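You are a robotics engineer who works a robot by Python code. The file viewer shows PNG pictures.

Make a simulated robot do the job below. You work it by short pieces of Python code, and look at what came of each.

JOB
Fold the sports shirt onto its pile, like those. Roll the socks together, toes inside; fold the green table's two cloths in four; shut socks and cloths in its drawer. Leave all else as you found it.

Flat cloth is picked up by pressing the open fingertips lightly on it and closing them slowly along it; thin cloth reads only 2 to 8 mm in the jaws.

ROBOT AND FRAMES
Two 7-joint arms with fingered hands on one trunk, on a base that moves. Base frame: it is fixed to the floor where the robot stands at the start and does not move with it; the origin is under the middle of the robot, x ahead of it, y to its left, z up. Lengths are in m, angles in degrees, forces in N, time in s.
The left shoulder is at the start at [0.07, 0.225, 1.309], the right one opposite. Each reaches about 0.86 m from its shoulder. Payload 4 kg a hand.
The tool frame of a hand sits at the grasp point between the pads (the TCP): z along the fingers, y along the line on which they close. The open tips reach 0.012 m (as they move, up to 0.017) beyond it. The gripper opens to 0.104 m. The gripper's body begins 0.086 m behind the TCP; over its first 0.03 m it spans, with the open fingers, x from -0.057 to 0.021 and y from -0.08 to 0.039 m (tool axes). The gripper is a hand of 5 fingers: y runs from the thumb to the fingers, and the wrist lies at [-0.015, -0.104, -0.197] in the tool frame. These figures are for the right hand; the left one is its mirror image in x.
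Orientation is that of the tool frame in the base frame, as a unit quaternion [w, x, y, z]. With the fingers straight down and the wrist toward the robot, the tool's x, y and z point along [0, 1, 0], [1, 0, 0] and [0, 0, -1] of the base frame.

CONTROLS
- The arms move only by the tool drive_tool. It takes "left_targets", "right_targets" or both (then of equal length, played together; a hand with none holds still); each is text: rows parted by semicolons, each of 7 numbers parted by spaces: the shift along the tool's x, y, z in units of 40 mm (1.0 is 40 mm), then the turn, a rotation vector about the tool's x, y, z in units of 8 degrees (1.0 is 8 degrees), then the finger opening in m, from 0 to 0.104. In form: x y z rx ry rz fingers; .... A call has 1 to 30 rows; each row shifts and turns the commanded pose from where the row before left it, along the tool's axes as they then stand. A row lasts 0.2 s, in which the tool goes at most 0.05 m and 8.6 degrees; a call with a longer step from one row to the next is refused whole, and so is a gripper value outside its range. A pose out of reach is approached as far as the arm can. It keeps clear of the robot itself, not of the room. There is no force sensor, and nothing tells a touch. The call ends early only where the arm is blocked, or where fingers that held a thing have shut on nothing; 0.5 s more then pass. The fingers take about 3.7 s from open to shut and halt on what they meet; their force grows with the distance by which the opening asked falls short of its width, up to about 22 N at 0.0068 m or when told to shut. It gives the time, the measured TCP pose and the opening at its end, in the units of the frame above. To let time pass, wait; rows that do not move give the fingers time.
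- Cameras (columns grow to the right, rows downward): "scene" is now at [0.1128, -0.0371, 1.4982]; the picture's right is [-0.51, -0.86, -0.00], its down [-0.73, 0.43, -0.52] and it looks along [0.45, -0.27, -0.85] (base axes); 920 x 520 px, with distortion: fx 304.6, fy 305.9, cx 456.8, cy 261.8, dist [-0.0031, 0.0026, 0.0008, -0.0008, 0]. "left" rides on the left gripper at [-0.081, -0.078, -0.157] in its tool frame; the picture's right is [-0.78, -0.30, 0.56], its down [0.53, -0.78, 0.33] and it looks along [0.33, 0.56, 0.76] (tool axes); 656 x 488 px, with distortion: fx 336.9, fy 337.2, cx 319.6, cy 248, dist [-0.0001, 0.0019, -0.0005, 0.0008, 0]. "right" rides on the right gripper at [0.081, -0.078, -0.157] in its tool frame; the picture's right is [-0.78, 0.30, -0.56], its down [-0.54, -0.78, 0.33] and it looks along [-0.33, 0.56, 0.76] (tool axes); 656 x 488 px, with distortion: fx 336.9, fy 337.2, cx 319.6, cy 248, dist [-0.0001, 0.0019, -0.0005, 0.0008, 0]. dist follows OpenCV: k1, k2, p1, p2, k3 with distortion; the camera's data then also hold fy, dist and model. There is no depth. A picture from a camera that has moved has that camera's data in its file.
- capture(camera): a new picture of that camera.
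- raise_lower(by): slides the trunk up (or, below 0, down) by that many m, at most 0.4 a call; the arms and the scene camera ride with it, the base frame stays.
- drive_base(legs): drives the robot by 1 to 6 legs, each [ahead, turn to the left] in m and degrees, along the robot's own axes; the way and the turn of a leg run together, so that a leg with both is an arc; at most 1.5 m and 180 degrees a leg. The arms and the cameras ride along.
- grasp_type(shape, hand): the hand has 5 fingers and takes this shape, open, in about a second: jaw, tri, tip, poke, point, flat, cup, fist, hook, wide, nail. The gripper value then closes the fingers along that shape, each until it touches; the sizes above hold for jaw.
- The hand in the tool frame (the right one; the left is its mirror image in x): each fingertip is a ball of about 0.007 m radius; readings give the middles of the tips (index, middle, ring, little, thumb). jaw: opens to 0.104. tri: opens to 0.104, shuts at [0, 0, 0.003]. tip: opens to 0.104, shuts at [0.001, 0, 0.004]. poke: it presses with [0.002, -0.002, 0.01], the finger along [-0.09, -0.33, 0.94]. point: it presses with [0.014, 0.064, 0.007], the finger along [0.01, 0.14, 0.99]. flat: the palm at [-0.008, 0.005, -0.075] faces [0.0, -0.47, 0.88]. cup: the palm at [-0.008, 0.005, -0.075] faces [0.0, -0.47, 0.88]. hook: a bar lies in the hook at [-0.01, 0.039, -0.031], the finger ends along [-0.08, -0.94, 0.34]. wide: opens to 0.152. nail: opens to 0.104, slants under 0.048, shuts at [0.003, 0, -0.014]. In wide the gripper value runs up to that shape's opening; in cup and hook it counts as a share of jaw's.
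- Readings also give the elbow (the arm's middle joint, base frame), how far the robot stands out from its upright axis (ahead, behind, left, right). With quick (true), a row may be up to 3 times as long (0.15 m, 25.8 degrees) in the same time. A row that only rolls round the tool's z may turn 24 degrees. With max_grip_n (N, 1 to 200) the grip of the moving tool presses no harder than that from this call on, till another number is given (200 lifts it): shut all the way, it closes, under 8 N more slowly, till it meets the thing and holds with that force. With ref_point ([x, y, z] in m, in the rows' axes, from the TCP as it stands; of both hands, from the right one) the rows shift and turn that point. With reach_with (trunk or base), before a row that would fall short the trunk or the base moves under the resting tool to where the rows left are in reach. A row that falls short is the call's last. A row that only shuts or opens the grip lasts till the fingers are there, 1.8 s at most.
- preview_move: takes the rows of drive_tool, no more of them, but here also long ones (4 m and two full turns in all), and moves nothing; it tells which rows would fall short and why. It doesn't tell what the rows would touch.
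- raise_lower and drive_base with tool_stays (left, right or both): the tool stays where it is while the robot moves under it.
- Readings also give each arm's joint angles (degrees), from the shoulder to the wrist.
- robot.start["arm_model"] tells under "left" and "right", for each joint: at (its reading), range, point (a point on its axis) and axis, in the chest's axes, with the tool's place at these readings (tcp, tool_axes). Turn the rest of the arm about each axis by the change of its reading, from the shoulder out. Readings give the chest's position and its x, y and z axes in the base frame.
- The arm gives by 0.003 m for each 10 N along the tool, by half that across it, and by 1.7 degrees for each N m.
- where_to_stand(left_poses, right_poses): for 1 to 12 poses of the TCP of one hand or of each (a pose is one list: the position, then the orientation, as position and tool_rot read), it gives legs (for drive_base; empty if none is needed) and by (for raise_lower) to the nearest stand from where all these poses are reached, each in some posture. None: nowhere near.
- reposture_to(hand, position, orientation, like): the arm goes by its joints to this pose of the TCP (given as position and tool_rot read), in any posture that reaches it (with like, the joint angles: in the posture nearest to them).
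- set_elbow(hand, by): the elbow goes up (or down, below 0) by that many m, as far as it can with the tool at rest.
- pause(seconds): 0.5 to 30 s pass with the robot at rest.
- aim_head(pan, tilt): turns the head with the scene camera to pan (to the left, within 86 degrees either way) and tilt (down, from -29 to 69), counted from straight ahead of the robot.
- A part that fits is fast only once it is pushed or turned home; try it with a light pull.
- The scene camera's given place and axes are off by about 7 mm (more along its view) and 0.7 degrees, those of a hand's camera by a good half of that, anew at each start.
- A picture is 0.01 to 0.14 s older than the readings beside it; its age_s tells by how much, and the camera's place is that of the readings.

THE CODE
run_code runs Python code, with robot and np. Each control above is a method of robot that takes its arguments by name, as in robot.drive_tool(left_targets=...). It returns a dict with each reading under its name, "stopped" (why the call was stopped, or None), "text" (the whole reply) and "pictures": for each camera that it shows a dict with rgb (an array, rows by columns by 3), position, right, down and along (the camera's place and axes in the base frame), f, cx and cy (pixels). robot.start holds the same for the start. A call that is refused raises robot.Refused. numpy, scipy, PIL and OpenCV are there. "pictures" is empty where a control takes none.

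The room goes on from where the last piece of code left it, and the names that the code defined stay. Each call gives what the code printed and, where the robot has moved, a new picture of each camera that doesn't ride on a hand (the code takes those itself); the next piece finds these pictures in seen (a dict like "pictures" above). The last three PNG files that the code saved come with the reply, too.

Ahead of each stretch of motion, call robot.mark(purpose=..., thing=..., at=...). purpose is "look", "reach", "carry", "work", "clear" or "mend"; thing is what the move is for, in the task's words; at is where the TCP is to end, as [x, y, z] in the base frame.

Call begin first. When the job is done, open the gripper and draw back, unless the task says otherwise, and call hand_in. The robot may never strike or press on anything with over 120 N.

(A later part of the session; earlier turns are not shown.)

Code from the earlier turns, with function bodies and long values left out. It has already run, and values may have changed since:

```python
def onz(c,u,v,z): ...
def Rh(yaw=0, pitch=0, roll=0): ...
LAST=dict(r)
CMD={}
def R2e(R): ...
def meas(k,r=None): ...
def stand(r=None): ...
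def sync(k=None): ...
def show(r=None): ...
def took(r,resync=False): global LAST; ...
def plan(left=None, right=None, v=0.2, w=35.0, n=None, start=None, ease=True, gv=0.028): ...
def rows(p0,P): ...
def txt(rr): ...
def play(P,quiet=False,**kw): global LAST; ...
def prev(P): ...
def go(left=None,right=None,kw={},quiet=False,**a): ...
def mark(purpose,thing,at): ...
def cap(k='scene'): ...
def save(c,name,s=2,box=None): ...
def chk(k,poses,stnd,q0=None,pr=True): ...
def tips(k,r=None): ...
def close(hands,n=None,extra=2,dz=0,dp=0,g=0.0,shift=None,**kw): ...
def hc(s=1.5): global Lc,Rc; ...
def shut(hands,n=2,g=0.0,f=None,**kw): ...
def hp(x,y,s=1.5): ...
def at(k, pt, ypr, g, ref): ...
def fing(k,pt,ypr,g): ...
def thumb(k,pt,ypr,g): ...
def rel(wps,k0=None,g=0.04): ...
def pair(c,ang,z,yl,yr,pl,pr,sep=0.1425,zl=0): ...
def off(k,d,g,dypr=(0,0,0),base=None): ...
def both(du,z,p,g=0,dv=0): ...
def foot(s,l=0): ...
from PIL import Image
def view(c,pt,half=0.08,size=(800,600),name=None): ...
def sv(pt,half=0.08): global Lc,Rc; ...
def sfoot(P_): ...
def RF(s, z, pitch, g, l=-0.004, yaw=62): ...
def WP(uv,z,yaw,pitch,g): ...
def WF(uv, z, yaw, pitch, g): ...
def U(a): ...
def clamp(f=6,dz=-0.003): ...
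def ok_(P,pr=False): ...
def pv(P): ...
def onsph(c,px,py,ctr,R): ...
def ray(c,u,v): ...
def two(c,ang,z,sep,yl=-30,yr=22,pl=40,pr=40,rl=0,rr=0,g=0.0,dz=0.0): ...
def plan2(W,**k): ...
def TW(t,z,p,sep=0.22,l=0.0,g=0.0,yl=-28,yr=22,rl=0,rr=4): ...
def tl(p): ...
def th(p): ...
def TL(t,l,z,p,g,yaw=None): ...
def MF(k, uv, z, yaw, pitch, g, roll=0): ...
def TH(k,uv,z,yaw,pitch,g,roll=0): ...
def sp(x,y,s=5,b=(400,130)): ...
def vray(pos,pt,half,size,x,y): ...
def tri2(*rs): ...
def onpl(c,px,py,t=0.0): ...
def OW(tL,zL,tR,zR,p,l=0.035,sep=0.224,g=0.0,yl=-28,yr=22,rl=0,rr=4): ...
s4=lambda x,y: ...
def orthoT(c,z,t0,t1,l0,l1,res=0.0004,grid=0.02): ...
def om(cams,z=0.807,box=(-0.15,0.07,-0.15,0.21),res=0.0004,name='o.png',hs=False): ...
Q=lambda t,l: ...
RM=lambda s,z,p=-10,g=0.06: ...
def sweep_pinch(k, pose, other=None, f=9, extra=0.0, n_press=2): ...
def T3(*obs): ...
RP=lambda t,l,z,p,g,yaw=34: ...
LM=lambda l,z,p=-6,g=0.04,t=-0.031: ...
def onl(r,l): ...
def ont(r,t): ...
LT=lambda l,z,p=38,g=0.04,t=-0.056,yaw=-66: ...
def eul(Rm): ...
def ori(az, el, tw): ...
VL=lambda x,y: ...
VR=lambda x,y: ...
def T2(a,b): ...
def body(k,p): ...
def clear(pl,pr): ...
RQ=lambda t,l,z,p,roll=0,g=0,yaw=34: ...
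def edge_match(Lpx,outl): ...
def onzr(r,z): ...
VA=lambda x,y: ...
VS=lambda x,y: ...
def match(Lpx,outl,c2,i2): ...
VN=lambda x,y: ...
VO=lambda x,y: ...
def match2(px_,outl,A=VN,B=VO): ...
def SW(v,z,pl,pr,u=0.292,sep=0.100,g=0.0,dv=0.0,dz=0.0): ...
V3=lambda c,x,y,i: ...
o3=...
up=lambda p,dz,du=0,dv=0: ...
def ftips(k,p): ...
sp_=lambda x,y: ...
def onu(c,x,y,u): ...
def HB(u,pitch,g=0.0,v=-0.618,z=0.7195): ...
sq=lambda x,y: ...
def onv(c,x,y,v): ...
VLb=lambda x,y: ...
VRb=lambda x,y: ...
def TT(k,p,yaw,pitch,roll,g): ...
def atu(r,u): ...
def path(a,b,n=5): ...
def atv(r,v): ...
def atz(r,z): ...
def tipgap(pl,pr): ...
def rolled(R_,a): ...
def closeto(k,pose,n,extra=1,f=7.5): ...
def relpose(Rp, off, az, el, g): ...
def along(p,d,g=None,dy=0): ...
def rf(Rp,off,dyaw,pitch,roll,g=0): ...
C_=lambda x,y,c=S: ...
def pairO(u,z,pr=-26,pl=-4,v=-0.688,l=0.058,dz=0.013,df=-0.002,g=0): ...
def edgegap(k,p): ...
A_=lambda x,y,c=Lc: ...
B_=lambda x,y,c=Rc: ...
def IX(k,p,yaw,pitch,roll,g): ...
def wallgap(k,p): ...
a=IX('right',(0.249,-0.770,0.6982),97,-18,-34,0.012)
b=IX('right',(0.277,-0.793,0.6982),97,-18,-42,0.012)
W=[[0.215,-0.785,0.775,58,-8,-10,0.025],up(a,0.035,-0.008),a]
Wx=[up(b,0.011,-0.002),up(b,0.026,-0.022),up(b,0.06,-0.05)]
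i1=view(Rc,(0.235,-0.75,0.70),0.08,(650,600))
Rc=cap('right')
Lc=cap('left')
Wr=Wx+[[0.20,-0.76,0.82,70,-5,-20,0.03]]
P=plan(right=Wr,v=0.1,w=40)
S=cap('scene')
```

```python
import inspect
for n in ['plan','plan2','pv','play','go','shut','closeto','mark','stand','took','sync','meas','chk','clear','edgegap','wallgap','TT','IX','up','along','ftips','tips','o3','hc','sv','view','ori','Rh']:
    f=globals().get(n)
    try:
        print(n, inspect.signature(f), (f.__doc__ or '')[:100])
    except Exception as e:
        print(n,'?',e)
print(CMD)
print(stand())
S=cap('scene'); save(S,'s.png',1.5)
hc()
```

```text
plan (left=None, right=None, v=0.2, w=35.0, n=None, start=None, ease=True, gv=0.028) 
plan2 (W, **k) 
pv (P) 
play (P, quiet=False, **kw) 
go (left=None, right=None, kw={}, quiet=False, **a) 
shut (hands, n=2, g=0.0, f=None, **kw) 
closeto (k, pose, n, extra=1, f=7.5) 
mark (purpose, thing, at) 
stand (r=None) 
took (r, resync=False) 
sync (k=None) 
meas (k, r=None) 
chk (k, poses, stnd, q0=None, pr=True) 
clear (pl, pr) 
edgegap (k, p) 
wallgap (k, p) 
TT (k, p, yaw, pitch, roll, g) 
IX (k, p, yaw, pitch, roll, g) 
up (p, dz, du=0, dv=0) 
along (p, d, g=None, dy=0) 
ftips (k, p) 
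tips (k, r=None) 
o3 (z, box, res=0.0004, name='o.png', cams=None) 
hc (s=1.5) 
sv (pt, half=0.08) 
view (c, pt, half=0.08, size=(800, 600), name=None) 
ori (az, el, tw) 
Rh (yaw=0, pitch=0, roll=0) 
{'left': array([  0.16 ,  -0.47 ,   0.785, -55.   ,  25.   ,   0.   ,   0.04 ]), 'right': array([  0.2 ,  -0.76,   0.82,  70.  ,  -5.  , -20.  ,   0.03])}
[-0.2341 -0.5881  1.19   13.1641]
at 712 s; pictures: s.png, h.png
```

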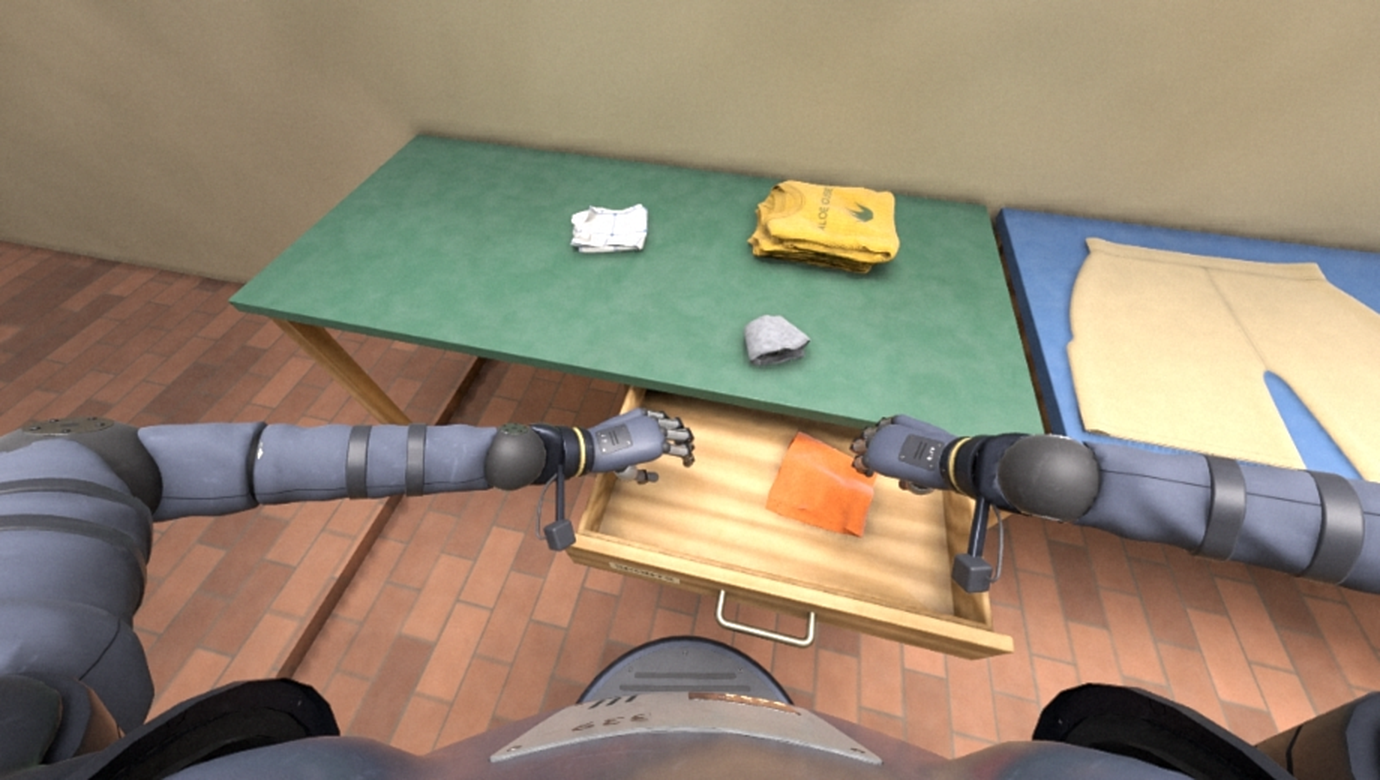

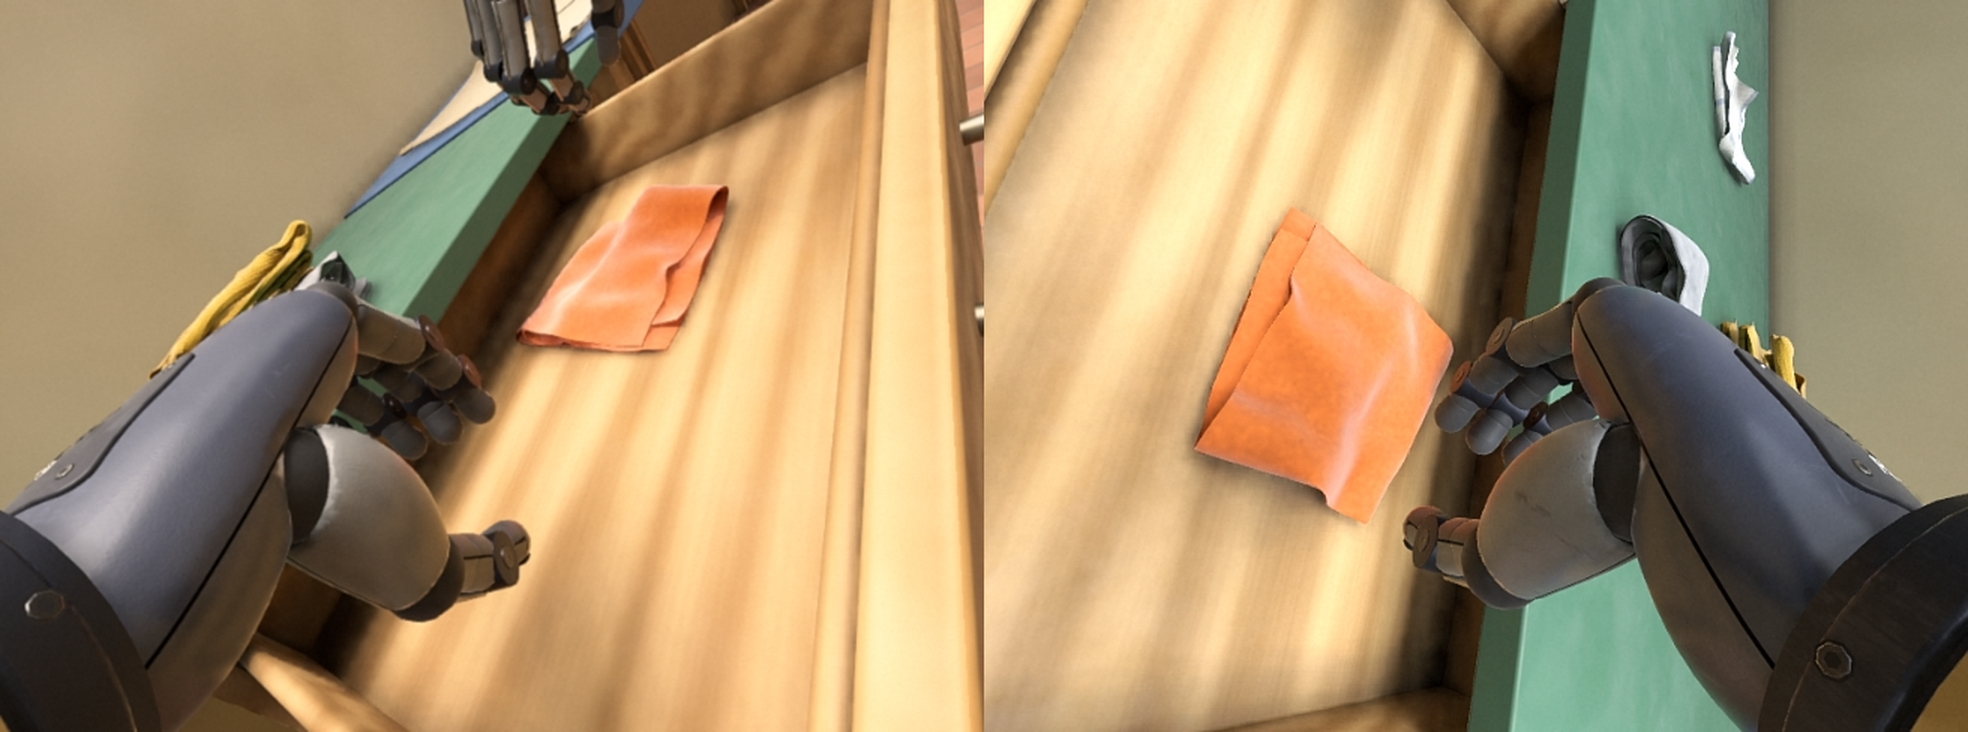

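```python
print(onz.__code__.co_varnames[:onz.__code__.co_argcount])
for px in [(285/1.5,680/1.5),(480/1.5,360/1.5),(380/1.5,520/1.5)]:
    try: print(onz(S,px[0],px[1],0.0))
    except Exception as e: 
        try: print(onz(S,px,0.0))
        except Exception as e2: print(e,e2)
r=robot.capture(camera='scene')
print(r['text'][:1500])
view(S,(0.63,-0.21,0.805),0.13,(900,700),name='a.png')
view(Rc,(0.63,-0.21,0.805),0.13,(900,700),name='b.png')
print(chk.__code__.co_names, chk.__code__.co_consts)
```

```text
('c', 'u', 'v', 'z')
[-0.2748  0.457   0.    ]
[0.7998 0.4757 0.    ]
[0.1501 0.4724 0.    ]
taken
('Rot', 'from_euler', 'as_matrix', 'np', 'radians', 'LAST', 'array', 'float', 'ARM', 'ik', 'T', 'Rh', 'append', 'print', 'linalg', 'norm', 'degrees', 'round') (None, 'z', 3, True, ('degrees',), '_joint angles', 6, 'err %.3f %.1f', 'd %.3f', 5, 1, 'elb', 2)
at 712 s; pictures: a.png, b.png
```

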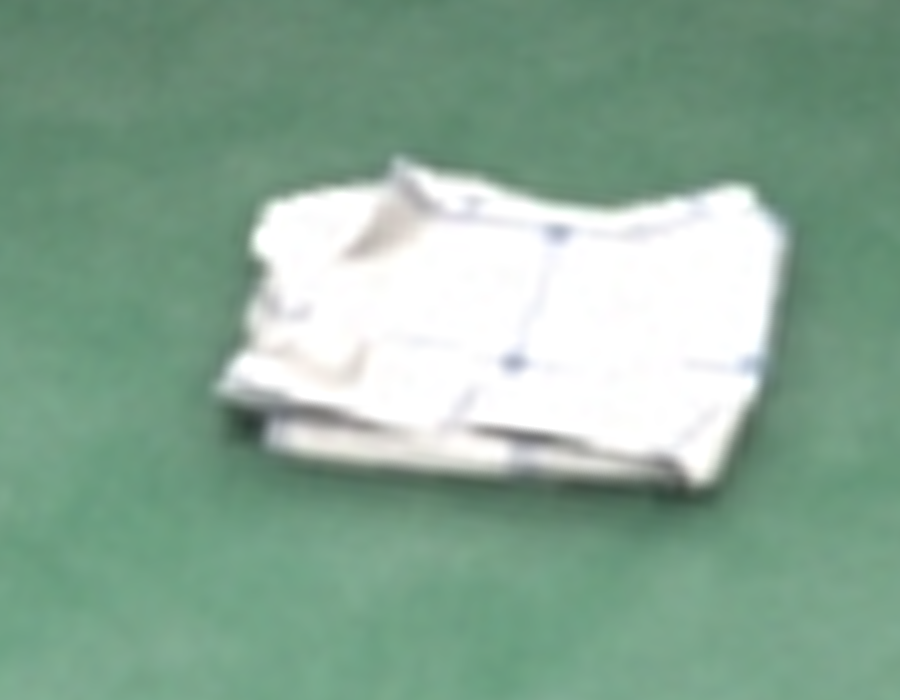

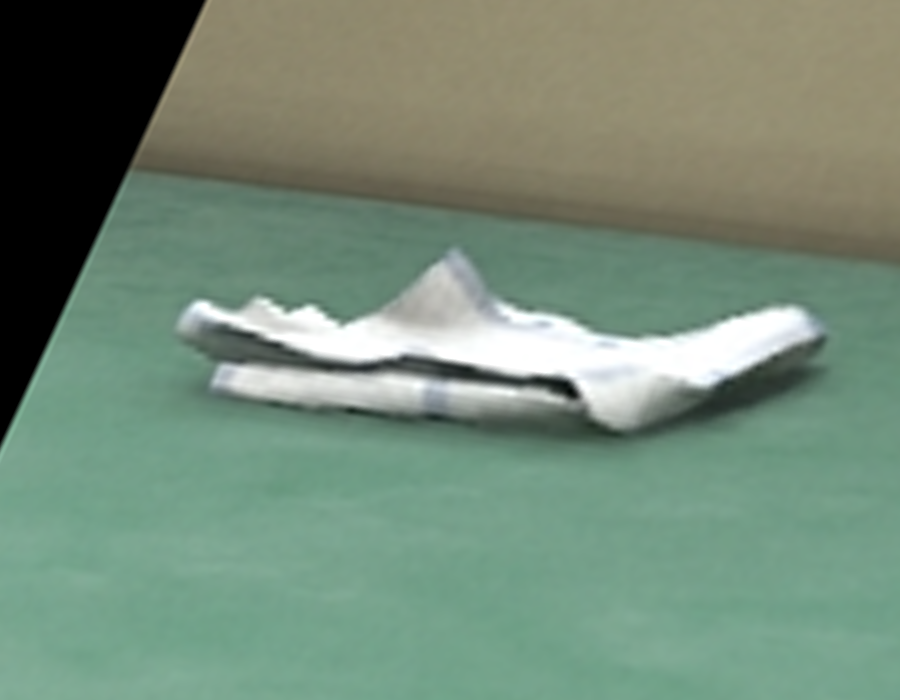

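```python
for k in ('left','right'):
    print(k,[ (j['range']) for j in robot.start['arm_model'][k]['joints']] if 'joints' in robot.start['arm_model'][k] else robot.start['arm_model'][k].keys())
print(LAST['left_joint angles'],LAST['right_joint angles'])
print({k:v for k,v in LAST.items() if 'stand' in k or 'out' in k})
for st in [(-0.05,-0.27,1.19,0),(-0.05,-0.27,1.15,-10),(-0.05,-0.27,1.19,10)]:
    print('stand',st)
    chk('left',[[0.69,-0.265,0.812,-81,-7,r,0.04] for r in (15,25,35)],np.array(st))
    chk('right',[[0.598,-0.28,0.812,y,p,r,0.04] for y,p,r in ((55,20,0),(70,15,-15),(85,10,-25),(99,10,-30))],np.array(st))
for r in (15,25,35):
    print(r,[round(float(clear(np.array([0.69,-0.265,0.812,-81,-7,r,0.04]),np.array([0.598,-0.28,0.812,y,p,rr,0.04]))[0]),3) for y,p,rr in ((55,20,0),(70,15,-15),(85,10,-25),(99,10,-30))])
```

```text
left dict_keys(['at', 'range', 'point', 'axis', 'slides', 'tcp', 'tool_axes'])
right dict_keys(['at', 'range', 'point', 'axis', 'slides', 'tcp', 'tool_axes'])
[57.2, 48.0, -103.1, 110.9, -2.3, -6.2, 58.1] [71.6, 79.2, -110.8, 133.2, 27.2, -37.4, 17.7]
{"right joints allow a turn about the tool's z of": [90.0, -240.0], 'stands out': [0.47, 0.27, 0.53, 0.62]}
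stand (-0.05, -0.27, 1.19, 0)
left [  0.69   -0.265   0.812 -81.     -7.     15.   ] err 0.020 2.1 d 0.636 [  76.   -2. -104.   22.  -58.   44.  105.] elb [ 0.34 -0.08  1.11]
left [  0.69   -0.265   0.812 -81.     -7.     25.   ] err 0.000 0.0 d 0.634 [ 73.  -2. -89.  24. -79.  40. 106.] elb [ 0.33 -0.08  1.09]
left [  0.69   -0.265   0.812 -81.     -7.     35.   ] err 0.000 0.0 d 0.611 [  70.    6.  -89.   43. -101.   31.  122.] elb [ 0.33 -0.03  1.08]
right [ 0.598 -0.28   0.812 55.    20.     0.   ] err 0.000 0.0 d 0.550 [  84.   21. -125.   69.   38.    7.   57.] elb [ 0.33 -0.6   1.14]
right [  0.598  -0.28    0.812  70.     15.    -15.   ] err 0.000 0.0 d 0.545 [  86.   19. -126.   71.   18.    4.   61.] elb [ 0.34 -0.59  1.16]
right [  0.598  -0.28    0.812  85.     10.    -25.   ] err 0.000 0.0 d 0.548 [  85.   19. -124.   70.  -11.    9.   71.] elb [ 0.33 -0.59  1.15]
right [  0.598  -0.28    0.812  99.     10.    -30.   ] err 0.000 0.0 d 0.564 [  72.   23. -101.   64.  -42.   26.   74.] elb [ 0.32 -0.61  1.09]
stand (-0.05, -0.27, 1.15, -10)
left [  0.69   -0.265   0.812 -81.     -7.     15.   ] err 0.000 0.0 d 0.613 [  83.   17. -106.   42.  -62.   44.  117.] elb [ 0.38 -0.04  1.11]
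left [  0.69   -0.265   0.812 -81.     -7.     25.   ] err 0.000 0.0 d 0.584 [ 78.  23. -94.  56. -91.  39. 131.] elb [ 0.38 -0.    1.08]
left [  0.69   -0.265   0.812 -81.     -7.     35.   ] err 0.000 0.0 d 0.560 [  66.   26.  -76.   66. -119.   41.  137.] elb [0.36 0.02 1.03]
right [ 0.598 -0.28   0.812 55.    20.     0.   ] err 0.000 0.0 d 0.573 [ 63.  11. -76.  60.  91. -31. -35.] elb [ 0.26 -0.6   1.  ]
right [  0.598  -0.28    0.812  70.     15.    -15.   ] err 0.000 0.0 d 0.569 [ 61.   9. -71.  62.  81. -37. -46.] elb [ 0.26 -0.59  0.99]
right [  0.598  -0.28    0.812  85.     10.    -25.   ] err 0.000 0.0 d 0.572 [ 59.   8. -66.  61.  82. -43. -67.] elb [ 0.26 -0.58  0.99]
right [  0.598  -0.28    0.812  99.     10.    -30.   ] err 0.000 0.0 d 0.588 [ 57.   5. -58.  54.  90. -52. -92.] elb [ 0.26 -0.56  0.98]
stand (-0.05, -0.27, 1.19, 10)
left [  0.69   -0.265   0.812 -81.     -7.     15.   ] err 0.052 5.2 d 0.636 [  79.  -13. -123.   22.  -36.   40.  101.] elb [ 0.3  -0.07  1.12]
left [  0.69   -0.265   0.812 -81.     -7.     25.   ] err 0.037 2.3 d 0.636 [ 72. -12. -96.  22. -73.  37. 103.] elb [ 0.29 -0.07  1.09]
left [  0.69   -0.265   0.812 -81.     -7.     35.   ] err 0.007 1.1 d 0.641 [ 70. -19. -83.  11. -83.  32.  90.] elb [ 0.28 -0.11  1.09]
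right [ 0.598 -0.28   0.812 55.    20.     0.   ] err 0.000 0.0 d 0.514 [  80.   39. -116.   81.   59.    1.   28.] elb [ 0.35 -0.62  1.13]
right [  0.598  -0.28    0.812  70.     15.    -15.   ] err 0.000 0.0 d 0.508 [  81.   38. -117.   82.   62.   -4.    8.] elb [ 0.35 -0.62  1.14]
right [  0.598  -0.28    0.812  85.     10.    -25.   ] err 0.000 0.0 d 0.511 [  89.   33. -129.   81.   42.    4.   20.] elb [ 0.37 -0.6   1.17]
right [  0.598  -0.28    0.812  99.     10.    -30.   ] err 0.000 0.0 d 0.528 [  83.   36. -120.   76.   -4.   15.   48.] elb [ 0.36 -0.61  1.15]
Traceback (most recent call last):
  File "code293", line 10, in <module>
    print(r,[round(float(clear(np.array([0.69,-0.265,0.812,-81,-7,r,0.04]),np.array([0.598,-0.28,0.812,y,p,rr,0.04]))[0]),3) for y,p,rr in ((55,20,0),(70,15,-15),(85,10,-25),(99,10,-30))])
                   ~~~~~^^^^^^^^^^^^^^^^^^^^^^^^^^^^^^^^^^^^^^^^^^^^^^^^^^^^^^^^^^^^^^^^^^^^^^^^^^^^^^^^^^^^^^^^^^^^^^^^^
TypeError: float() argument must be a string or a real number, not 'list'
at 712 s; pictures: none, as the robot has not moved
```

```python
print(robot.start['arm_model']['left']['range'],robot.start['arm_model']['right']['range'])
c=clear(np.array([0.69,-0.265,0.812,-81,-7,25,0.04]),np.array([0.598,-0.28,0.812,70,15,-15,0.04]))
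print(c)
for r in (15,25,35):
    print(r,[clear(np.array([0.69,-0.265,0.812,-81,-7,r,0.04]),np.array([0.598,-0.28,0.812,y,p,rr,0.04]))[0] for y,p,rr in ((55,20,0),(70,15,-15),(85,10,-25),(99,10,-30))])
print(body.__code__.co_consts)
b=body('right',np.array([0,0,0,0,0,0,0.04])); print(b)
```

```text
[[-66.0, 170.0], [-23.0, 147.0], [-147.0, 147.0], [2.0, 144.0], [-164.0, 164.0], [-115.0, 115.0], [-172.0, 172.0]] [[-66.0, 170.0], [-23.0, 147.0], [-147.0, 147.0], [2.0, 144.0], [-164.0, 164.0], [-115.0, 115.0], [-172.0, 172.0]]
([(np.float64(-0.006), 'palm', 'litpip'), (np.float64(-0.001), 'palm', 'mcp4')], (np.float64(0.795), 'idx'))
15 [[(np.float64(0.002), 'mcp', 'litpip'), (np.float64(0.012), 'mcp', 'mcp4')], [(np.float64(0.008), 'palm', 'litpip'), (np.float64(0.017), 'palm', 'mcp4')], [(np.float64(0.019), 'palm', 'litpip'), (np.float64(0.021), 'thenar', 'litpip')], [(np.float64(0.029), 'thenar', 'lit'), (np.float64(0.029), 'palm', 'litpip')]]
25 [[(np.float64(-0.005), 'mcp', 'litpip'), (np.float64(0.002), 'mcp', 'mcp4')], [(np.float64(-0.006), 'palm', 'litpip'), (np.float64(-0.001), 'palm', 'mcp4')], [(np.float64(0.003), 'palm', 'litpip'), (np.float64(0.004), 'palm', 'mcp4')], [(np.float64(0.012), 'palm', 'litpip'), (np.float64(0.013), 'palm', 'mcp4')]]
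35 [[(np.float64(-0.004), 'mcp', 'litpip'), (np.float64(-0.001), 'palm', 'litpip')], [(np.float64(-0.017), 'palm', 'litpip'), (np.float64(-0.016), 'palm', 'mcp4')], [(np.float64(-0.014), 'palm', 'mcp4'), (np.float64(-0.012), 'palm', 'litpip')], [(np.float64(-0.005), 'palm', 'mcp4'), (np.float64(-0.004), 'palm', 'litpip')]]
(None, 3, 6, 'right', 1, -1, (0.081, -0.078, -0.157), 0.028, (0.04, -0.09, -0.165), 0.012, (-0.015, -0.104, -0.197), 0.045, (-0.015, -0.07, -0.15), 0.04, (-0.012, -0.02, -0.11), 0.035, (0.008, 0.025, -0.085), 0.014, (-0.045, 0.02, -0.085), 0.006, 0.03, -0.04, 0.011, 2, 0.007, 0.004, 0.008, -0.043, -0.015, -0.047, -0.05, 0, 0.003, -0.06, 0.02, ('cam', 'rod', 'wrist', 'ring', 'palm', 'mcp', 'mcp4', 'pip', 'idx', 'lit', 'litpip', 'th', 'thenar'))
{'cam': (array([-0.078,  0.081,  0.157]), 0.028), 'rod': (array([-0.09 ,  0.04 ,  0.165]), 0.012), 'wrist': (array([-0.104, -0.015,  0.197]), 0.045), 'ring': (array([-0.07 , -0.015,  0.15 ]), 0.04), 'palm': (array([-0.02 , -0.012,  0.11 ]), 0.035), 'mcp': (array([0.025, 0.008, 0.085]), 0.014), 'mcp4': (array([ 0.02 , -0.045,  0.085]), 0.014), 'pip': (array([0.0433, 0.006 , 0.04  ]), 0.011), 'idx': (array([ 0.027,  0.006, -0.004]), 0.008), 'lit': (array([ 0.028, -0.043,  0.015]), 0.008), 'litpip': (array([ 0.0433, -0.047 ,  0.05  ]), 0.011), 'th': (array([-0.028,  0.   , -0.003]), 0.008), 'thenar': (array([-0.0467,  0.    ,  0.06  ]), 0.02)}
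at 712 s; pictures: none, as the robot has not moved
```

```python
def cl(L,R):
    c=clear(np.array(L,float),np.array(R,float))[0][0]; return (round(float(c[0]),3),c[1],c[2])
print('A: left far, right near')
for rl,rr,yr in ((15,-30,95),(10,-30,95),(10,-25,85),(5,-25,90),(15,-35,99)):
    L=[0.688,-0.265,0.812,-81,-7,rl,0.035];R=[0.602,-0.28,0.812,yr,12,rr,0.035]
    L0=L[:6]+[0];R0=R[:6]+[0]
    print(rl,rr,yr,cl(L,R),cl(L0,R0))
print('B: left near, right far')
for rl,rr,yl,pr in ((30,-15,-81,12),(25,-10,-81,12),(20,-5,-81,12),(20,-5,-81,20),(25,-5,-81,20),(20,0,-75,20)):
    L=[0.602,-0.28,0.812,yl,-7,rl,0.035];R=[0.688,-0.265,0.812,99,pr,rr,0.035]
    L0=L[:6]+[0];R0=R[:6]+[0]
    print(rl,rr,yl,pr,cl(L,R),cl(L0,R0))
for st in [(-0.04,-0.27,1.19,10),(-0.04,-0.27,1.19,18)]:
    print('B stand',st)
    chk('left',[[0.602,-0.28,0.812,-81,-7,r,0.04] for r in (20,30)],np.array(st))
    chk('right',[[0.688,-0.265,0.812,y,p,r,0.04] for y,p,r in ((99,12,-15),(99,20,-5),(90,15,-10))],np.array(st))
for st in [(-0.04,-0.27,1.19,-12),(-0.02,-0.25,1.19,-12)]:
    print('A stand',st)
    chk('left',[[0.688,-0.265,0.812,-81,-7,r,0.04] for r in (5,10,15)],np.array(st))
    chk('right',[[0.602,-0.28,0.812,y,p,r,0.04] for y,p,r in ((95,12,-30),(85,12,-25))],np.array(st))
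```

```text
A: left far, right near
15 -30 95 (0.021, 'palm', 'litpip') (0.021, 'palm', 'litpip')
10 -30 95 (0.029, 'palm', 'litpip') (0.029, 'palm', 'litpip')
10 -25 85 (0.021, 'palm', 'litpip') (0.024, 'palm', 'litpip')
5 -25 90 (0.028, 'thenar', 'litpip') (0.032, 'thenar', 'litpip')
15 -35 99 (0.027, 'palm', 'litpip') (0.026, 'palm', 'litpip')
B: left near, right far
30 -15 -81 12 (0.023, 'litpip', 'palm') (0.022, 'litpip', 'palm')
25 -10 -81 12 (0.026, 'litpip', 'thenar') (0.027, 'litpip', 'palm')
20 -5 -81 12 (0.025, 'litpip', 'thenar') (0.026, 'litpip', 'thenar')
20 -5 -81 20 (0.028, 'litpip', 'thenar') (0.029, 'litpip', 'palm')
25 -5 -81 20 (0.032, 'litpip', 'palm') (0.033, 'litpip', 'palm')
20 0 -75 20 (0.029, 'litpip', 'thenar') (0.032, 'litpip', 'thenar')
B stand (-0.04, -0.27, 1.19, 10)
left [  0.602  -0.28    0.812 -81.     -7.     20.   ] err 0.000 0.0 d 0.600 [  82.   -5. -116.   48.  -68.   32.  127.] elb [ 0.32 -0.03  1.14]
left [  0.602  -0.28    0.812 -81.     -7.     30.   ] err 0.000 0.0 d 0.576 [  68.    1.  -88.   59. -116.   39.  140.] elb [0.29 0.01 1.06]
right [  0.688  -0.265   0.812  99.     12.    -15.   ] err 0.002 0.5 d 0.641 [  69.    6.  -49.    7.  104.  -67. -113.] elb [ 0.38 -0.44  1.08]
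right [ 0.688 -0.265  0.812 99.    20.    -5.   ] err 0.034 2.6 d 0.641 [  68.    6.  -42.    5.  103.  -76. -110.] elb [ 0.38 -0.45  1.08]
right [  0.688  -0.265   0.812  90.     15.    -10.   ] err 0.000 0.0 d 0.641 [  66.    7.  -35.   11.   91.  -66. -103.] elb [ 0.38 -0.45  1.07]
B stand (-0.04, -0.27, 1.19, 18)
left [  0.602  -0.28    0.812 -81.     -7.     20.   ] err 0.000 0.0 d 0.631 [  73.  -20. -100.   28.  -76.   42.  113.] elb [ 0.27 -0.07  1.1 ]
left [  0.602  -0.28    0.812 -81.     -7.     30.   ] err 0.000 0.0 d 0.606 [  69.  -12.  -91.   45. -106.   37.  128.] elb [ 0.27 -0.03  1.07]
right [  0.688  -0.265   0.812  99.     12.    -15.   ] err 0.000 0.0 d 0.617 [ 58.  27. -52.  39. 106. -62. -97.] elb [ 0.39 -0.51  1.04]
right [ 0.688 -0.265  0.812 99.    20.    -5.   ] err 0.029 4.2 d 0.641 [  69.   14.  -36.    5.  100.  -79. -113.] elb [ 0.41 -0.43  1.09]
right [  0.688  -0.265   0.812  90.     15.    -10.   ] err 0.949 147.0 d 0.641 [ 167.  -20.  -69.    5.   71. -111. -169.] elb [ 0.11 -0.32  1.49]
A stand (-0.04, -0.27, 1.19, -12)
left [  0.688  -0.265   0.812 -81.     -7.      5.   ] err 0.000 0.0 d 0.634 [  77.   12. -100.   25.  -57.   55.  109.] elb [ 0.4  -0.08  1.11]
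left [  0.688  -0.265   0.812 -81.     -7.     10.   ] err 0.000 0.0 d 0.618 [ 74.  18. -89.  38. -74.  50. 117.] elb [ 0.39 -0.05  1.1 ]
left [  0.688  -0.265   0.812 -81.     -7.     15.   ] err 0.000 0.0 d 0.604 [ 72.  22. -86.  47. -85.  46. 123.] elb [ 0.39 -0.02  1.09]
right [  0.602  -0.28    0.812  95.     12.    -30.   ] err 0.000 0.0 d 0.597 [  77.    3. -114.   50.  -14.   27.   58.] elb [ 0.29 -0.57  1.11]
right [  0.602  -0.28    0.812  85.     12.    -25.   ] err 0.000 0.0 d 0.588 [  74.    5. -107.   54.  -41.   22.   88.] elb [ 0.29 -0.58  1.1 ]
A stand (-0.02, -0.25, 1.19, -12)
left [  0.688  -0.265   0.812 -81.     -7.      5.   ] err 0.000 0.0 d 0.619 [  78.   16. -104.   38.  -58.   49.  118.] elb [ 0.42 -0.04  1.12]
left [  0.688  -0.265   0.812 -81.     -7.     10.   ] err 0.000 0.0 d 0.604 [ 75.  20. -93.  46. -77.  47. 125.] elb [ 0.41 -0.02  1.11]
left [  0.688  -0.265   0.812 -81.     -7.     15.   ] err 0.000 0.0 d 0.590 [ 72.  23. -87.  54. -89.  45. 131.] elb [0.41 0.   1.09]
right [  0.602  -0.28    0.812  95.     12.    -30.   ] err 0.000 0.0 d 0.576 [  80.    8. -119.   59.   -6.   23.   53.] elb [ 0.31 -0.58  1.12]
right [  0.602  -0.28    0.812  85.     12.    -25.   ] err 0.000 0.0 d 0.567 [  79.   10. -114.   63.  -30.   16.   82.] elb [ 0.31 -0.59  1.12]
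at 712 s; pictures: none, as the robot has not moved
```

```python
def simlegs(st,legs,n=20):
    x,y,h=st[0],st[1],np.radians(st[3]); out=[]
    for a,t in legs:
        for i in range(n):
            dh=np.radians(t)/n
            x+=a/n*np.cos(h+dh/2); y+=a/n*np.sin(h+dh/2); h+=dh; out.append((x,y,np.degrees(h)))
    return np.array(out)
def remap(p,s0,s1):
    p=np.array(p,float); d=p[:2]-np.array(s0[:2]); a=np.radians(s1[3]-s0[3])
    q=p.copy(); q[:2]=np.array(s1[:2])+np.array([[np.cos(a),-np.sin(a)],[np.sin(a),np.cos(a)]])@d; q[3]+=s1[3]-s0[3]; return q
from scipy.optimize import fsolve
F=np.array([-0.03,-0.255,1.19,-12.]); s0=stand()
def legsf(x): return [[0.04,x[0]],[x[1],0],[0.13,F[3]-s0[3]-x[0]]]
x=fsolve(lambda x: simlegs(s0,legsf(x))[-1,:2]-F[:2],[55,0.25]); LEGS=legsf(x); print(LEGS)
path=simlegs(s0,LEGS)
for nm,c in (('corner',(0.027,-0.35)),('handle',(-0.018,-0.57))):
    d=np.hypot(path[:,0]-c[0],path[:,1]-c[1]); print(nm,d.min(),path[d.argmin()])
Lp=remap([0.61,-0.17,0.93,-65,3,12,0.04],F,s0); Rp=remap([0.53,-0.37,0.93,75,12,-25,0.04],F,s0)
print(Lp,Rp)
P=plan(left=[up(CMD['left'],0.09,0.01,0.02),Lp],right=[up(CMD['right'],0.08,0.01,0.05),Rp],v=0.25)
print(pv(P))
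chk('left',[Lp],s0);chk('right',[Rp],s0)
```

```text
[[0.04, np.float64(60.06173036322286)], [np.float64(0.25765569817339046), 0], [0.13, np.float64(-85.22583442711084)]]
corner 0.11078808600206048 [ -0.03   -0.255 -12.   ]
handle 0.18260527877731692 [-0.1914 -0.5126 73.2258]
[  0.309   -0.239    0.93   -39.8359   3.      12.       0.04  ] [  0.3217  -0.4541   0.93   100.1641  12.     -25.       0.04  ]
True
left [  0.309   -0.239    0.93   -39.8359   3.      12.    ] err 0.115 12.3 d 0.449 [ 125.   36. -144.   98.  -30.    7.  129.] elb [-0.03 -0.12  1.33]
right [  0.3217  -0.4541   0.93   100.1641  12.     -25.    ] err 0.000 0.0 d 0.446 [ 75.  36. -88.  99.  75. -31. -28.] elb [ 0.19 -0.9   1.12]
at 712 s; pictures: scene
```

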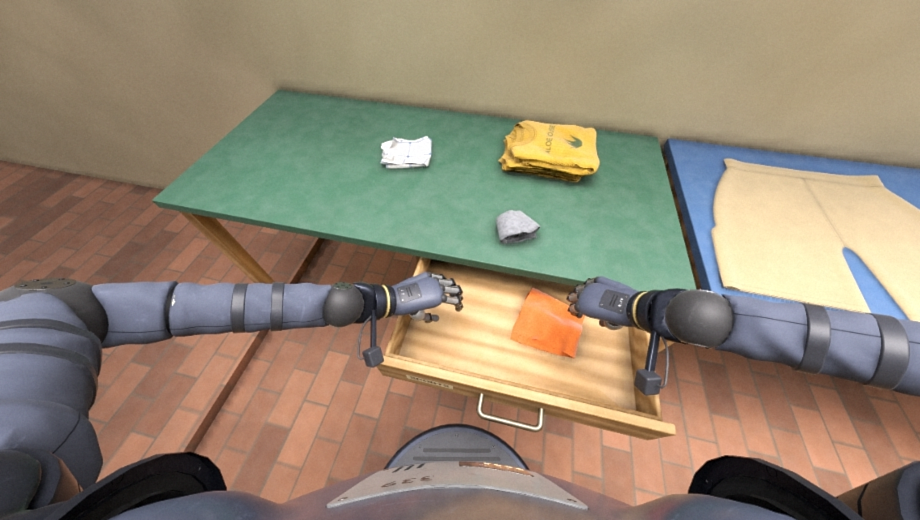

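```python
mark('reach','white cloth',(0.61,-0.17,0.93))
r=play(P)
print(LAST['stands out'],LAST['left_joint angles'],LAST['right_joint angles'])
print([ (k,v) for k,v in LAST.items() if 'elbow' in k])
```

```text
t 716.5 stopped None stand [-0.2345 -0.5885  1.1887 13.1641] out [0.67, 0.27, 0.54, 0.47]
  left [  0.3085  -0.2386   0.9297 -39.6926   2.787   11.8841   0.04  ] err [-0.0005  0.0005 -0.0003] q [106.1, 49.5, -125.1, 95.8, 94.5, -25.4, -12.2] elb [-0.056 -0.068  1.24 ]
  right [  0.3206  -0.4549   0.9301 100.0385  11.7439 -24.9073   0.0399] err [-0.0011 -0.0008  0.0001] q [88.6, 34.3, -105.6, 99.3, 78.2, -20.3, -21.2] elb [ 0.199 -0.892  1.177]
[0.67, 0.27, 0.54, 0.47] [106.1, 49.5, -125.1, 95.8, 94.5, -25.4, -12.2] [88.6, 34.3, -105.6, 99.3, 78.2, -20.3, -21.2]
[('left_elbow', [-0.036, -0.081, 1.24]), ('right_elbow', [0.432, -0.806, 1.177])]
at 716 s; pictures: scene
```

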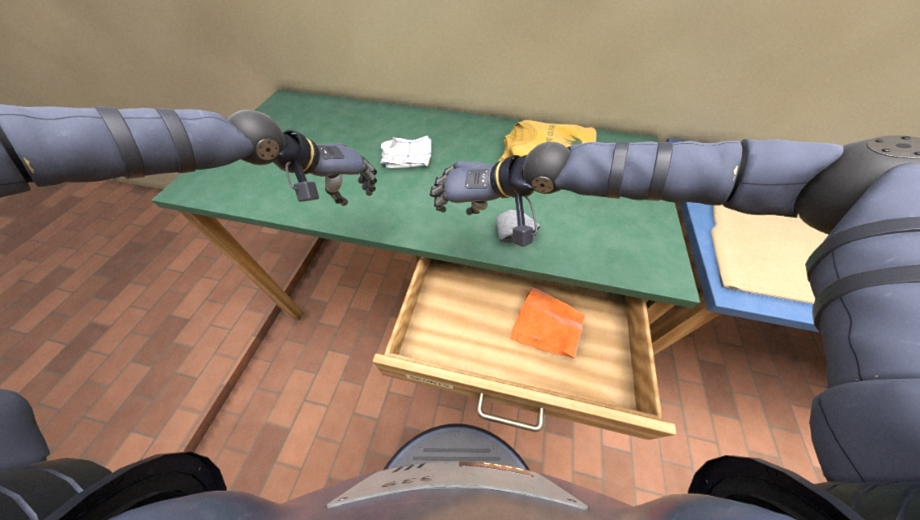

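```python
r=robot.set_elbow(hand='left',by=-0.22); took(r)
print(LAST['stands out'],LAST['left_joint angles'])
if LAST['stands out'][2]<0.53:
    r=robot.drive_base(legs=[[float(a),float(t)] for a,t in LEGS]); took(r,True)
    print(r['stopped'],stand(),CMD)
S=cap('scene'); hc()
```

```text
t 718.9 stopped None stand [-0.2338 -0.588   1.1888 13.1691] out [0.67, 0.27, 0.52, 0.47]
  left [  0.3091  -0.2383   0.9295 -39.7099   2.9444  11.9182   0.04  ] err [ 0.0001  0.0007 -0.0005] q [45.5, 42.1, -36.5, 95.9, 62.7, -68.9, -23.9] elb [-0.079 -0.103  1.023]
  right [  0.3215  -0.454    0.9297 100.0385  11.7439 -24.9073   0.04  ] err [-0.0002  0.0001 -0.0003] q [88.2, 34.4, -105.0, 99.2, 78.2, -20.6, -21.5] elb [ 0.199 -0.892  1.175]
[0.67, 0.27, 0.52, 0.47] [45.5, 42.1, -36.5, 95.9, 62.7, -68.9, -23.9]
t 727.2 stopped None stand [ -0.0311  -0.2565   1.1888 -12.4186] out [0.67, 0.27, 0.52, 0.47]
  left [  0.6093  -0.1754   0.9299 -65.2845   2.9521  12.0147   0.04  ] err [0. 0. 0.] q [45.6, 42.2, -36.7, 96.0, 62.7, -68.9, -23.8] elb [0.319 0.115 1.023]
  right [  0.527   -0.3759   0.93    74.4045  11.759  -24.8581   0.04  ] err [0. 0. 0.] q [88.1, 34.5, -104.9, 99.4, 78.0, -20.7, -21.4] elb [ 0.228 -0.72   1.174]
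None [ -0.0311  -0.2565   1.1888 -12.4186] {'left': array([  0.6093,  -0.1754,   0.9299, -65.2845,   2.9521,  12.0147,   0.04  ]), 'right': array([  0.527 ,  -0.3759,   0.93  ,  74.4045,  11.759 , -24.8581,   0.04  ])}
at 727 s; pictures: scene, h.png
```

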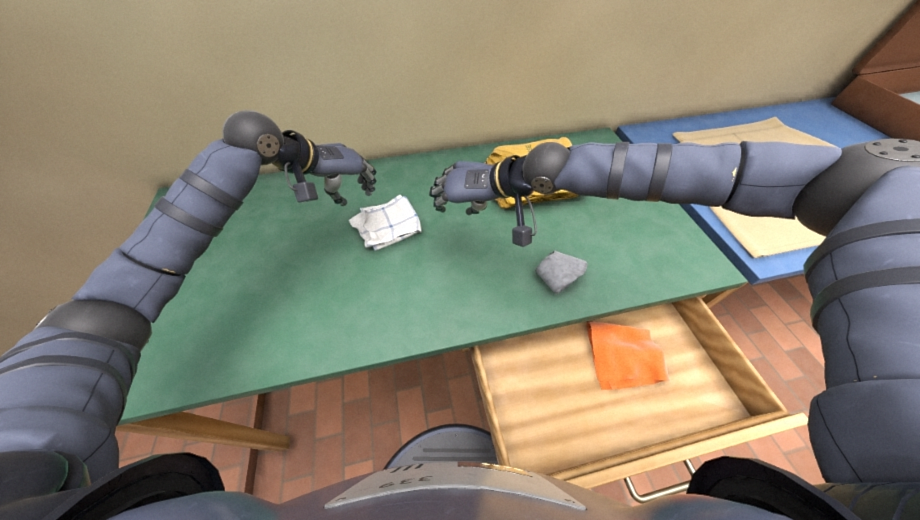

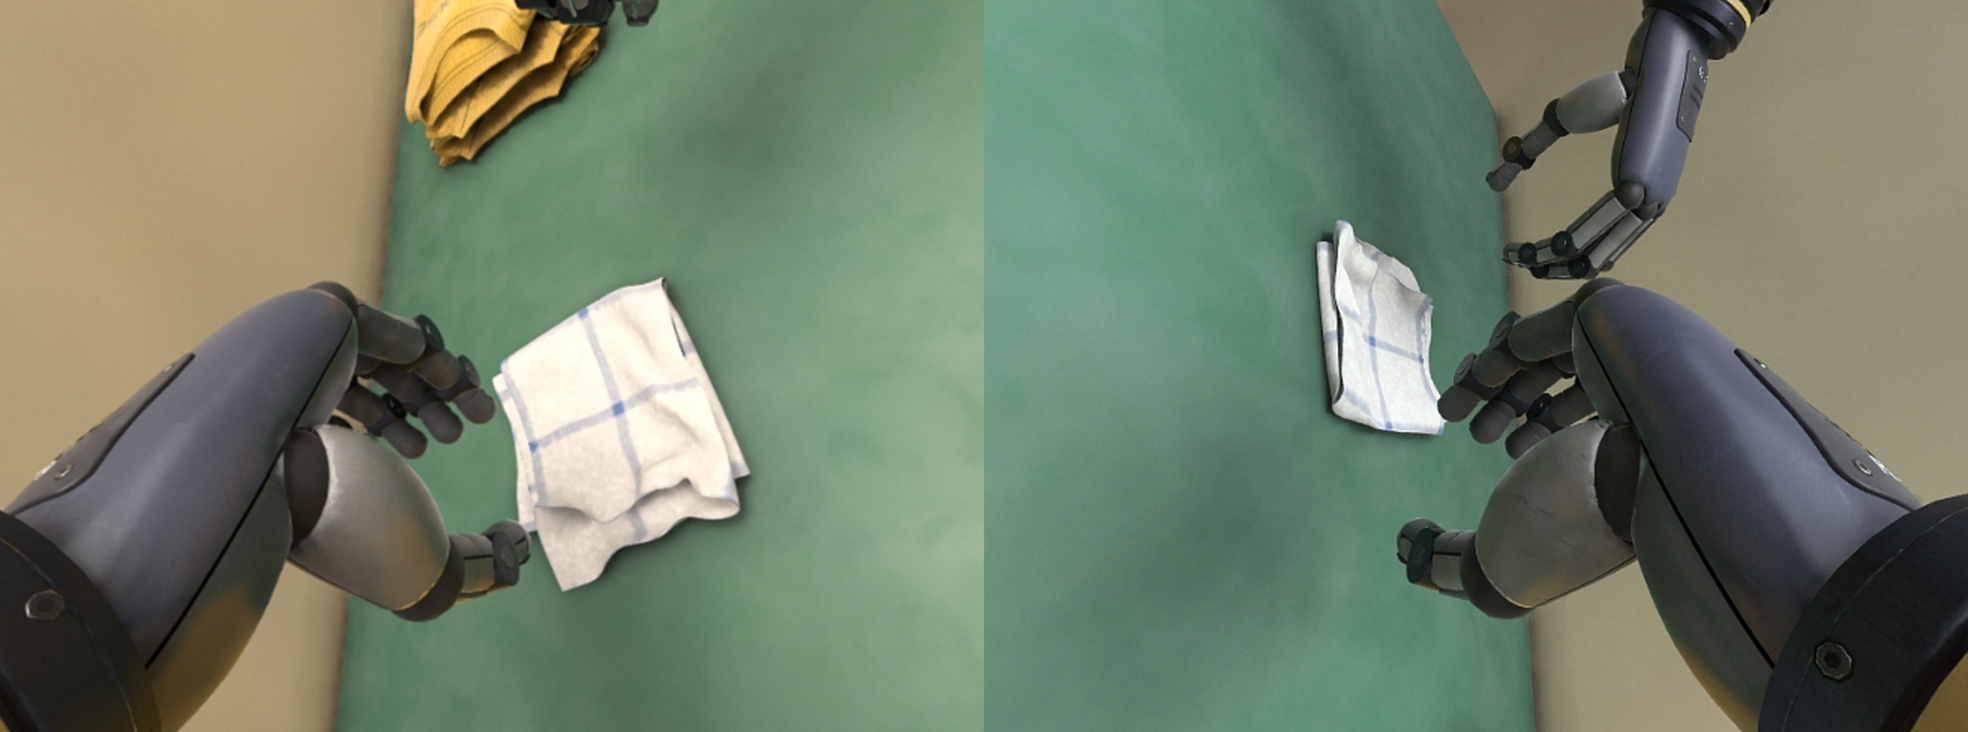

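```python
o3(0.812,(0.53,0.76,-0.33,-0.10),cams=(Lc,S,Rc))
view(Lc,(0.63,-0.22,0.81),0.11,(900,800),name='a.png')
view(Rc,(0.63,-0.24,0.81),0.10,(900,600),name='b.png')
print(Lc['position'],Rc['position'])
```

```text
[ 0.4723 -0.1456  1.0621] [ 0.3661 -0.4334  1.0201]
at 727 s; pictures: o.png, a.png, b.png
```

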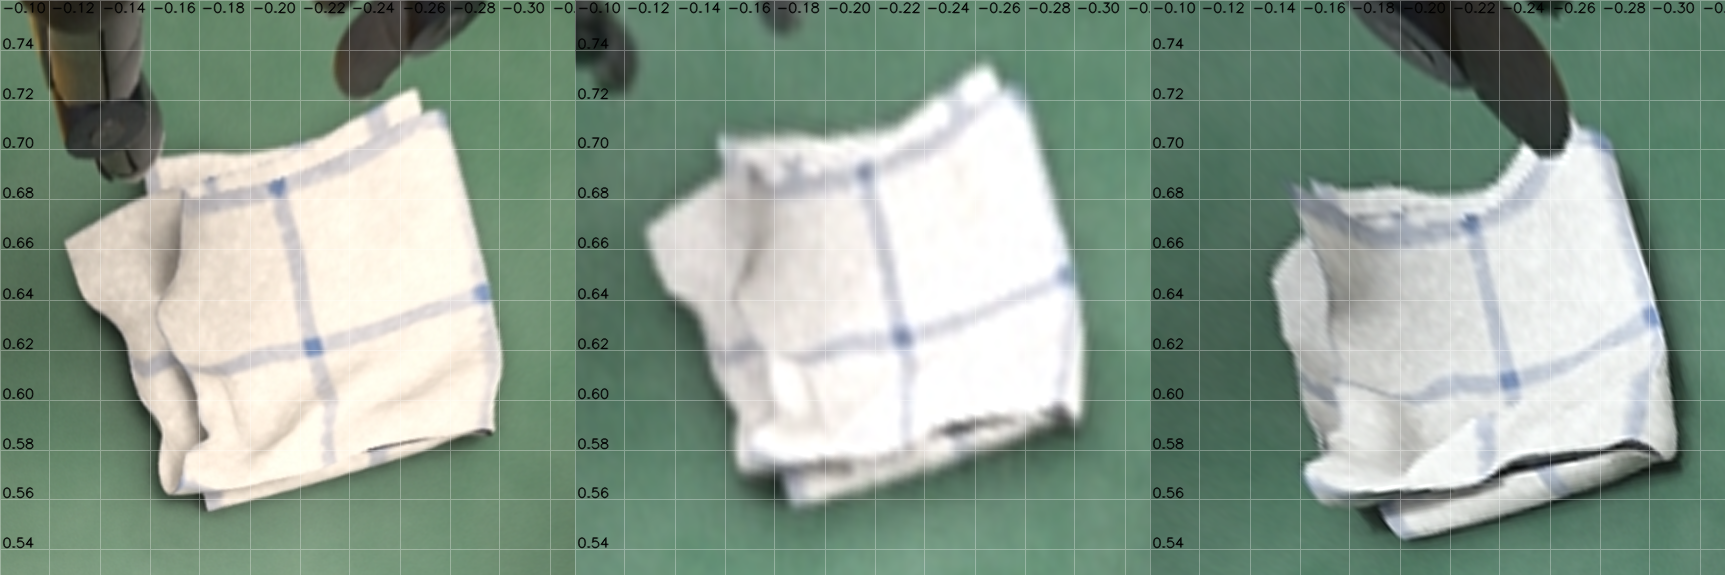

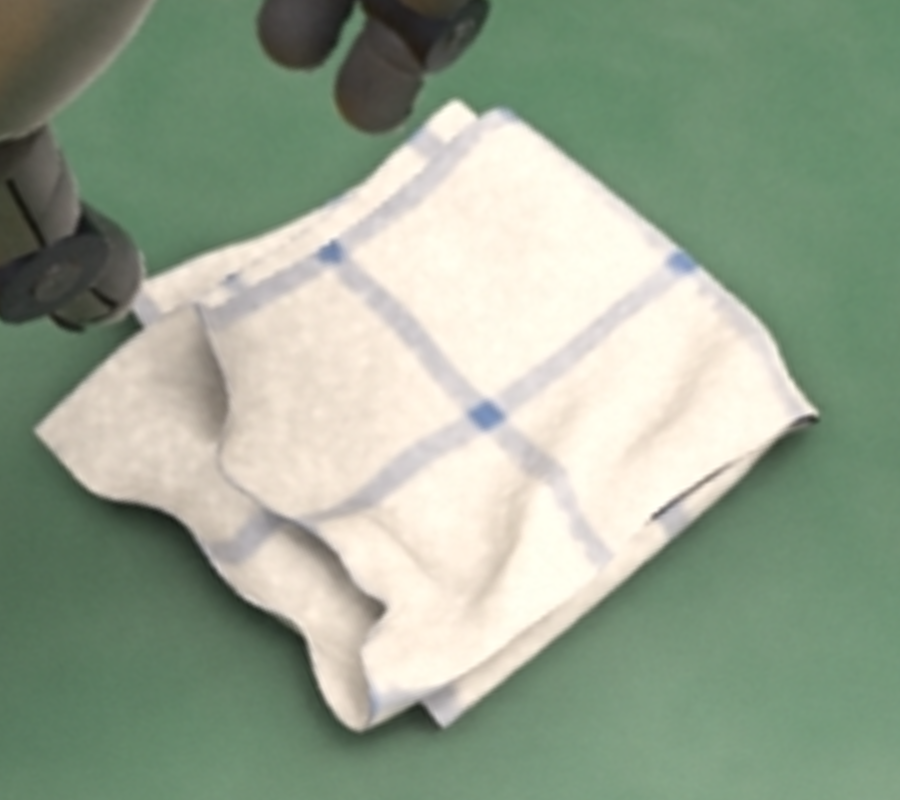

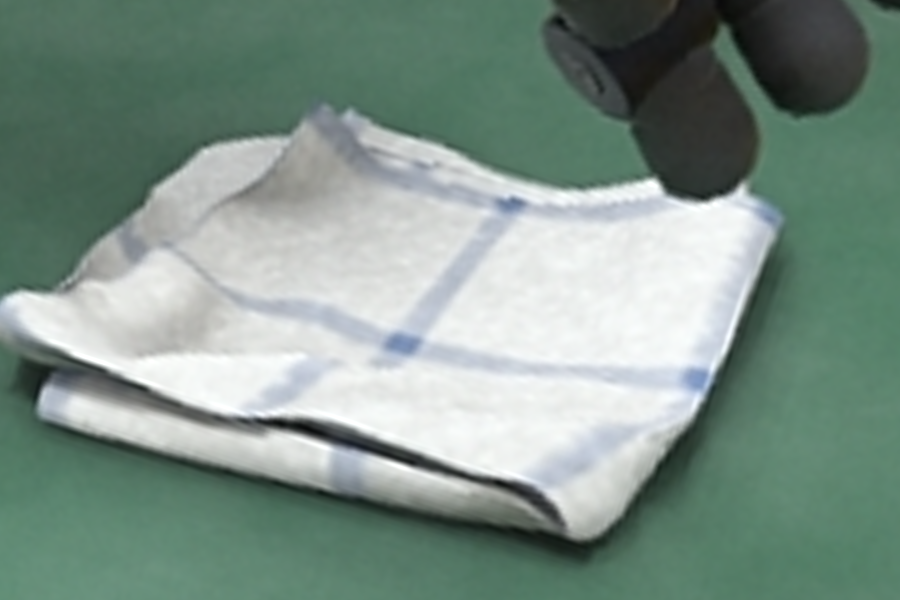

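```python
ra=lambda x,y: vray(Lc['position'],(0.63,-0.22,0.81),0.11,(900,800),x,y)
rb=lambda x,y: vray(Rc['position'],(0.63,-0.24,0.81),0.10,(900,600),x,y)
for nm,a,b in (('centre dot',(486,414),(402,344)),('far dot',(330,253),(511,204)),('spine dot',(682,263),(695,378)),('spine far',(502,116),(768,215)),('near corner',(818,416),(568,530)),('bottom left',(444,724),(42,415))):
    print(nm,tri2(ra(*a),rb(*b)))
print(tips('left'),tips('right'))
```

```text
centre dot (array([ 0.6284, -0.2294,  0.7965]), [0.002, 0.002])
far dot (array([ 0.6947, -0.2137,  0.7977]), [0.0019, 0.0019])
spine dot (array([ 0.6447, -0.2957,  0.8054]), [0.0019, 0.0019])
spine far (array([ 0.7144, -0.2765,  0.8069]), [0.002, 0.002])
near corner (array([ 0.5881, -0.3005,  0.8044]), [0.0022, 0.0022])
bottom left (array([ 0.5592, -0.1852,  0.7977]), [0.0016, 0.0016])
[[ 0.6163 -0.2022  0.9264]
 [ 0.6312 -0.1958  0.9295]
 [ 0.6461 -0.1888  0.9369]
 [ 0.6577 -0.1853  0.9522]
 [ 0.5984 -0.1501  0.9262]] [[ 0.53   -0.3478  0.9299]
 [ 0.5452 -0.3539  0.9369]
 [ 0.5582 -0.3593  0.9466]
 [ 0.565  -0.3626  0.9644]
 [ 0.5211 -0.4022  0.9214]]
at 727 s; pictures: none, as the robot has not moved
```

```python
R0=TT('right',(0.602,-0.313,0.8095),97,14,-28,0.036)
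L0=IX('left',(0.690,-0.297,0.8095),-80,-7,10,0.036)
print(R0,L0); print(ftips('right',R0)); print(ftips('left',L0)); print(cl(L0,R0))
P=plan(left=[up(L0,0.025)],right=[up(R0,0.025)],v=0.15)
print(pv(P))
# clearance along the way
for t in np.linspace(0,1,6):
    print(cl(CMD['left']*(1-t)+t*up(L0,0.025),CMD['right']*(1-t)+t*up(R0,0.025)))
```

```text
[np.float64(0.5976056970089493), np.float64(-0.288768033600229), np.float64(0.8183601301132214), 97, 14, -28, 0.036] [np.float64(0.6912309111527446), np.float64(-0.272284640396572), np.float64(0.8181461469688693), -80, -7, 10, 0.036]
[[ 0.591  -0.2634  0.8176]
 [ 0.6054 -0.2637  0.8256]
 [ 0.6203 -0.2648  0.8372]
 [ 0.6268 -0.265   0.8537]
 [ 0.602  -0.313   0.8095]]
[[ 0.69   -0.297   0.8095]
 [ 0.706  -0.2946  0.8129]
 [ 0.7235 -0.2924  0.8198]
 [ 0.7353 -0.295   0.8327]
 [ 0.6872 -0.2464  0.8184]]
(0.034, 'palm', 'litpip')
True
Traceback (most recent call last):
  File "code301", line 8, in <module>
    print(cl(CMD['left']*(1-t)+t*up(L0,0.025),CMD['right']*(1-t)+t*up(R0,0.025)))
                               ~^~~~~~~~~~~~~
TypeError: can't multiply sequence by non-int of type 'numpy.float64'
at 727 s; pictures: scene
```

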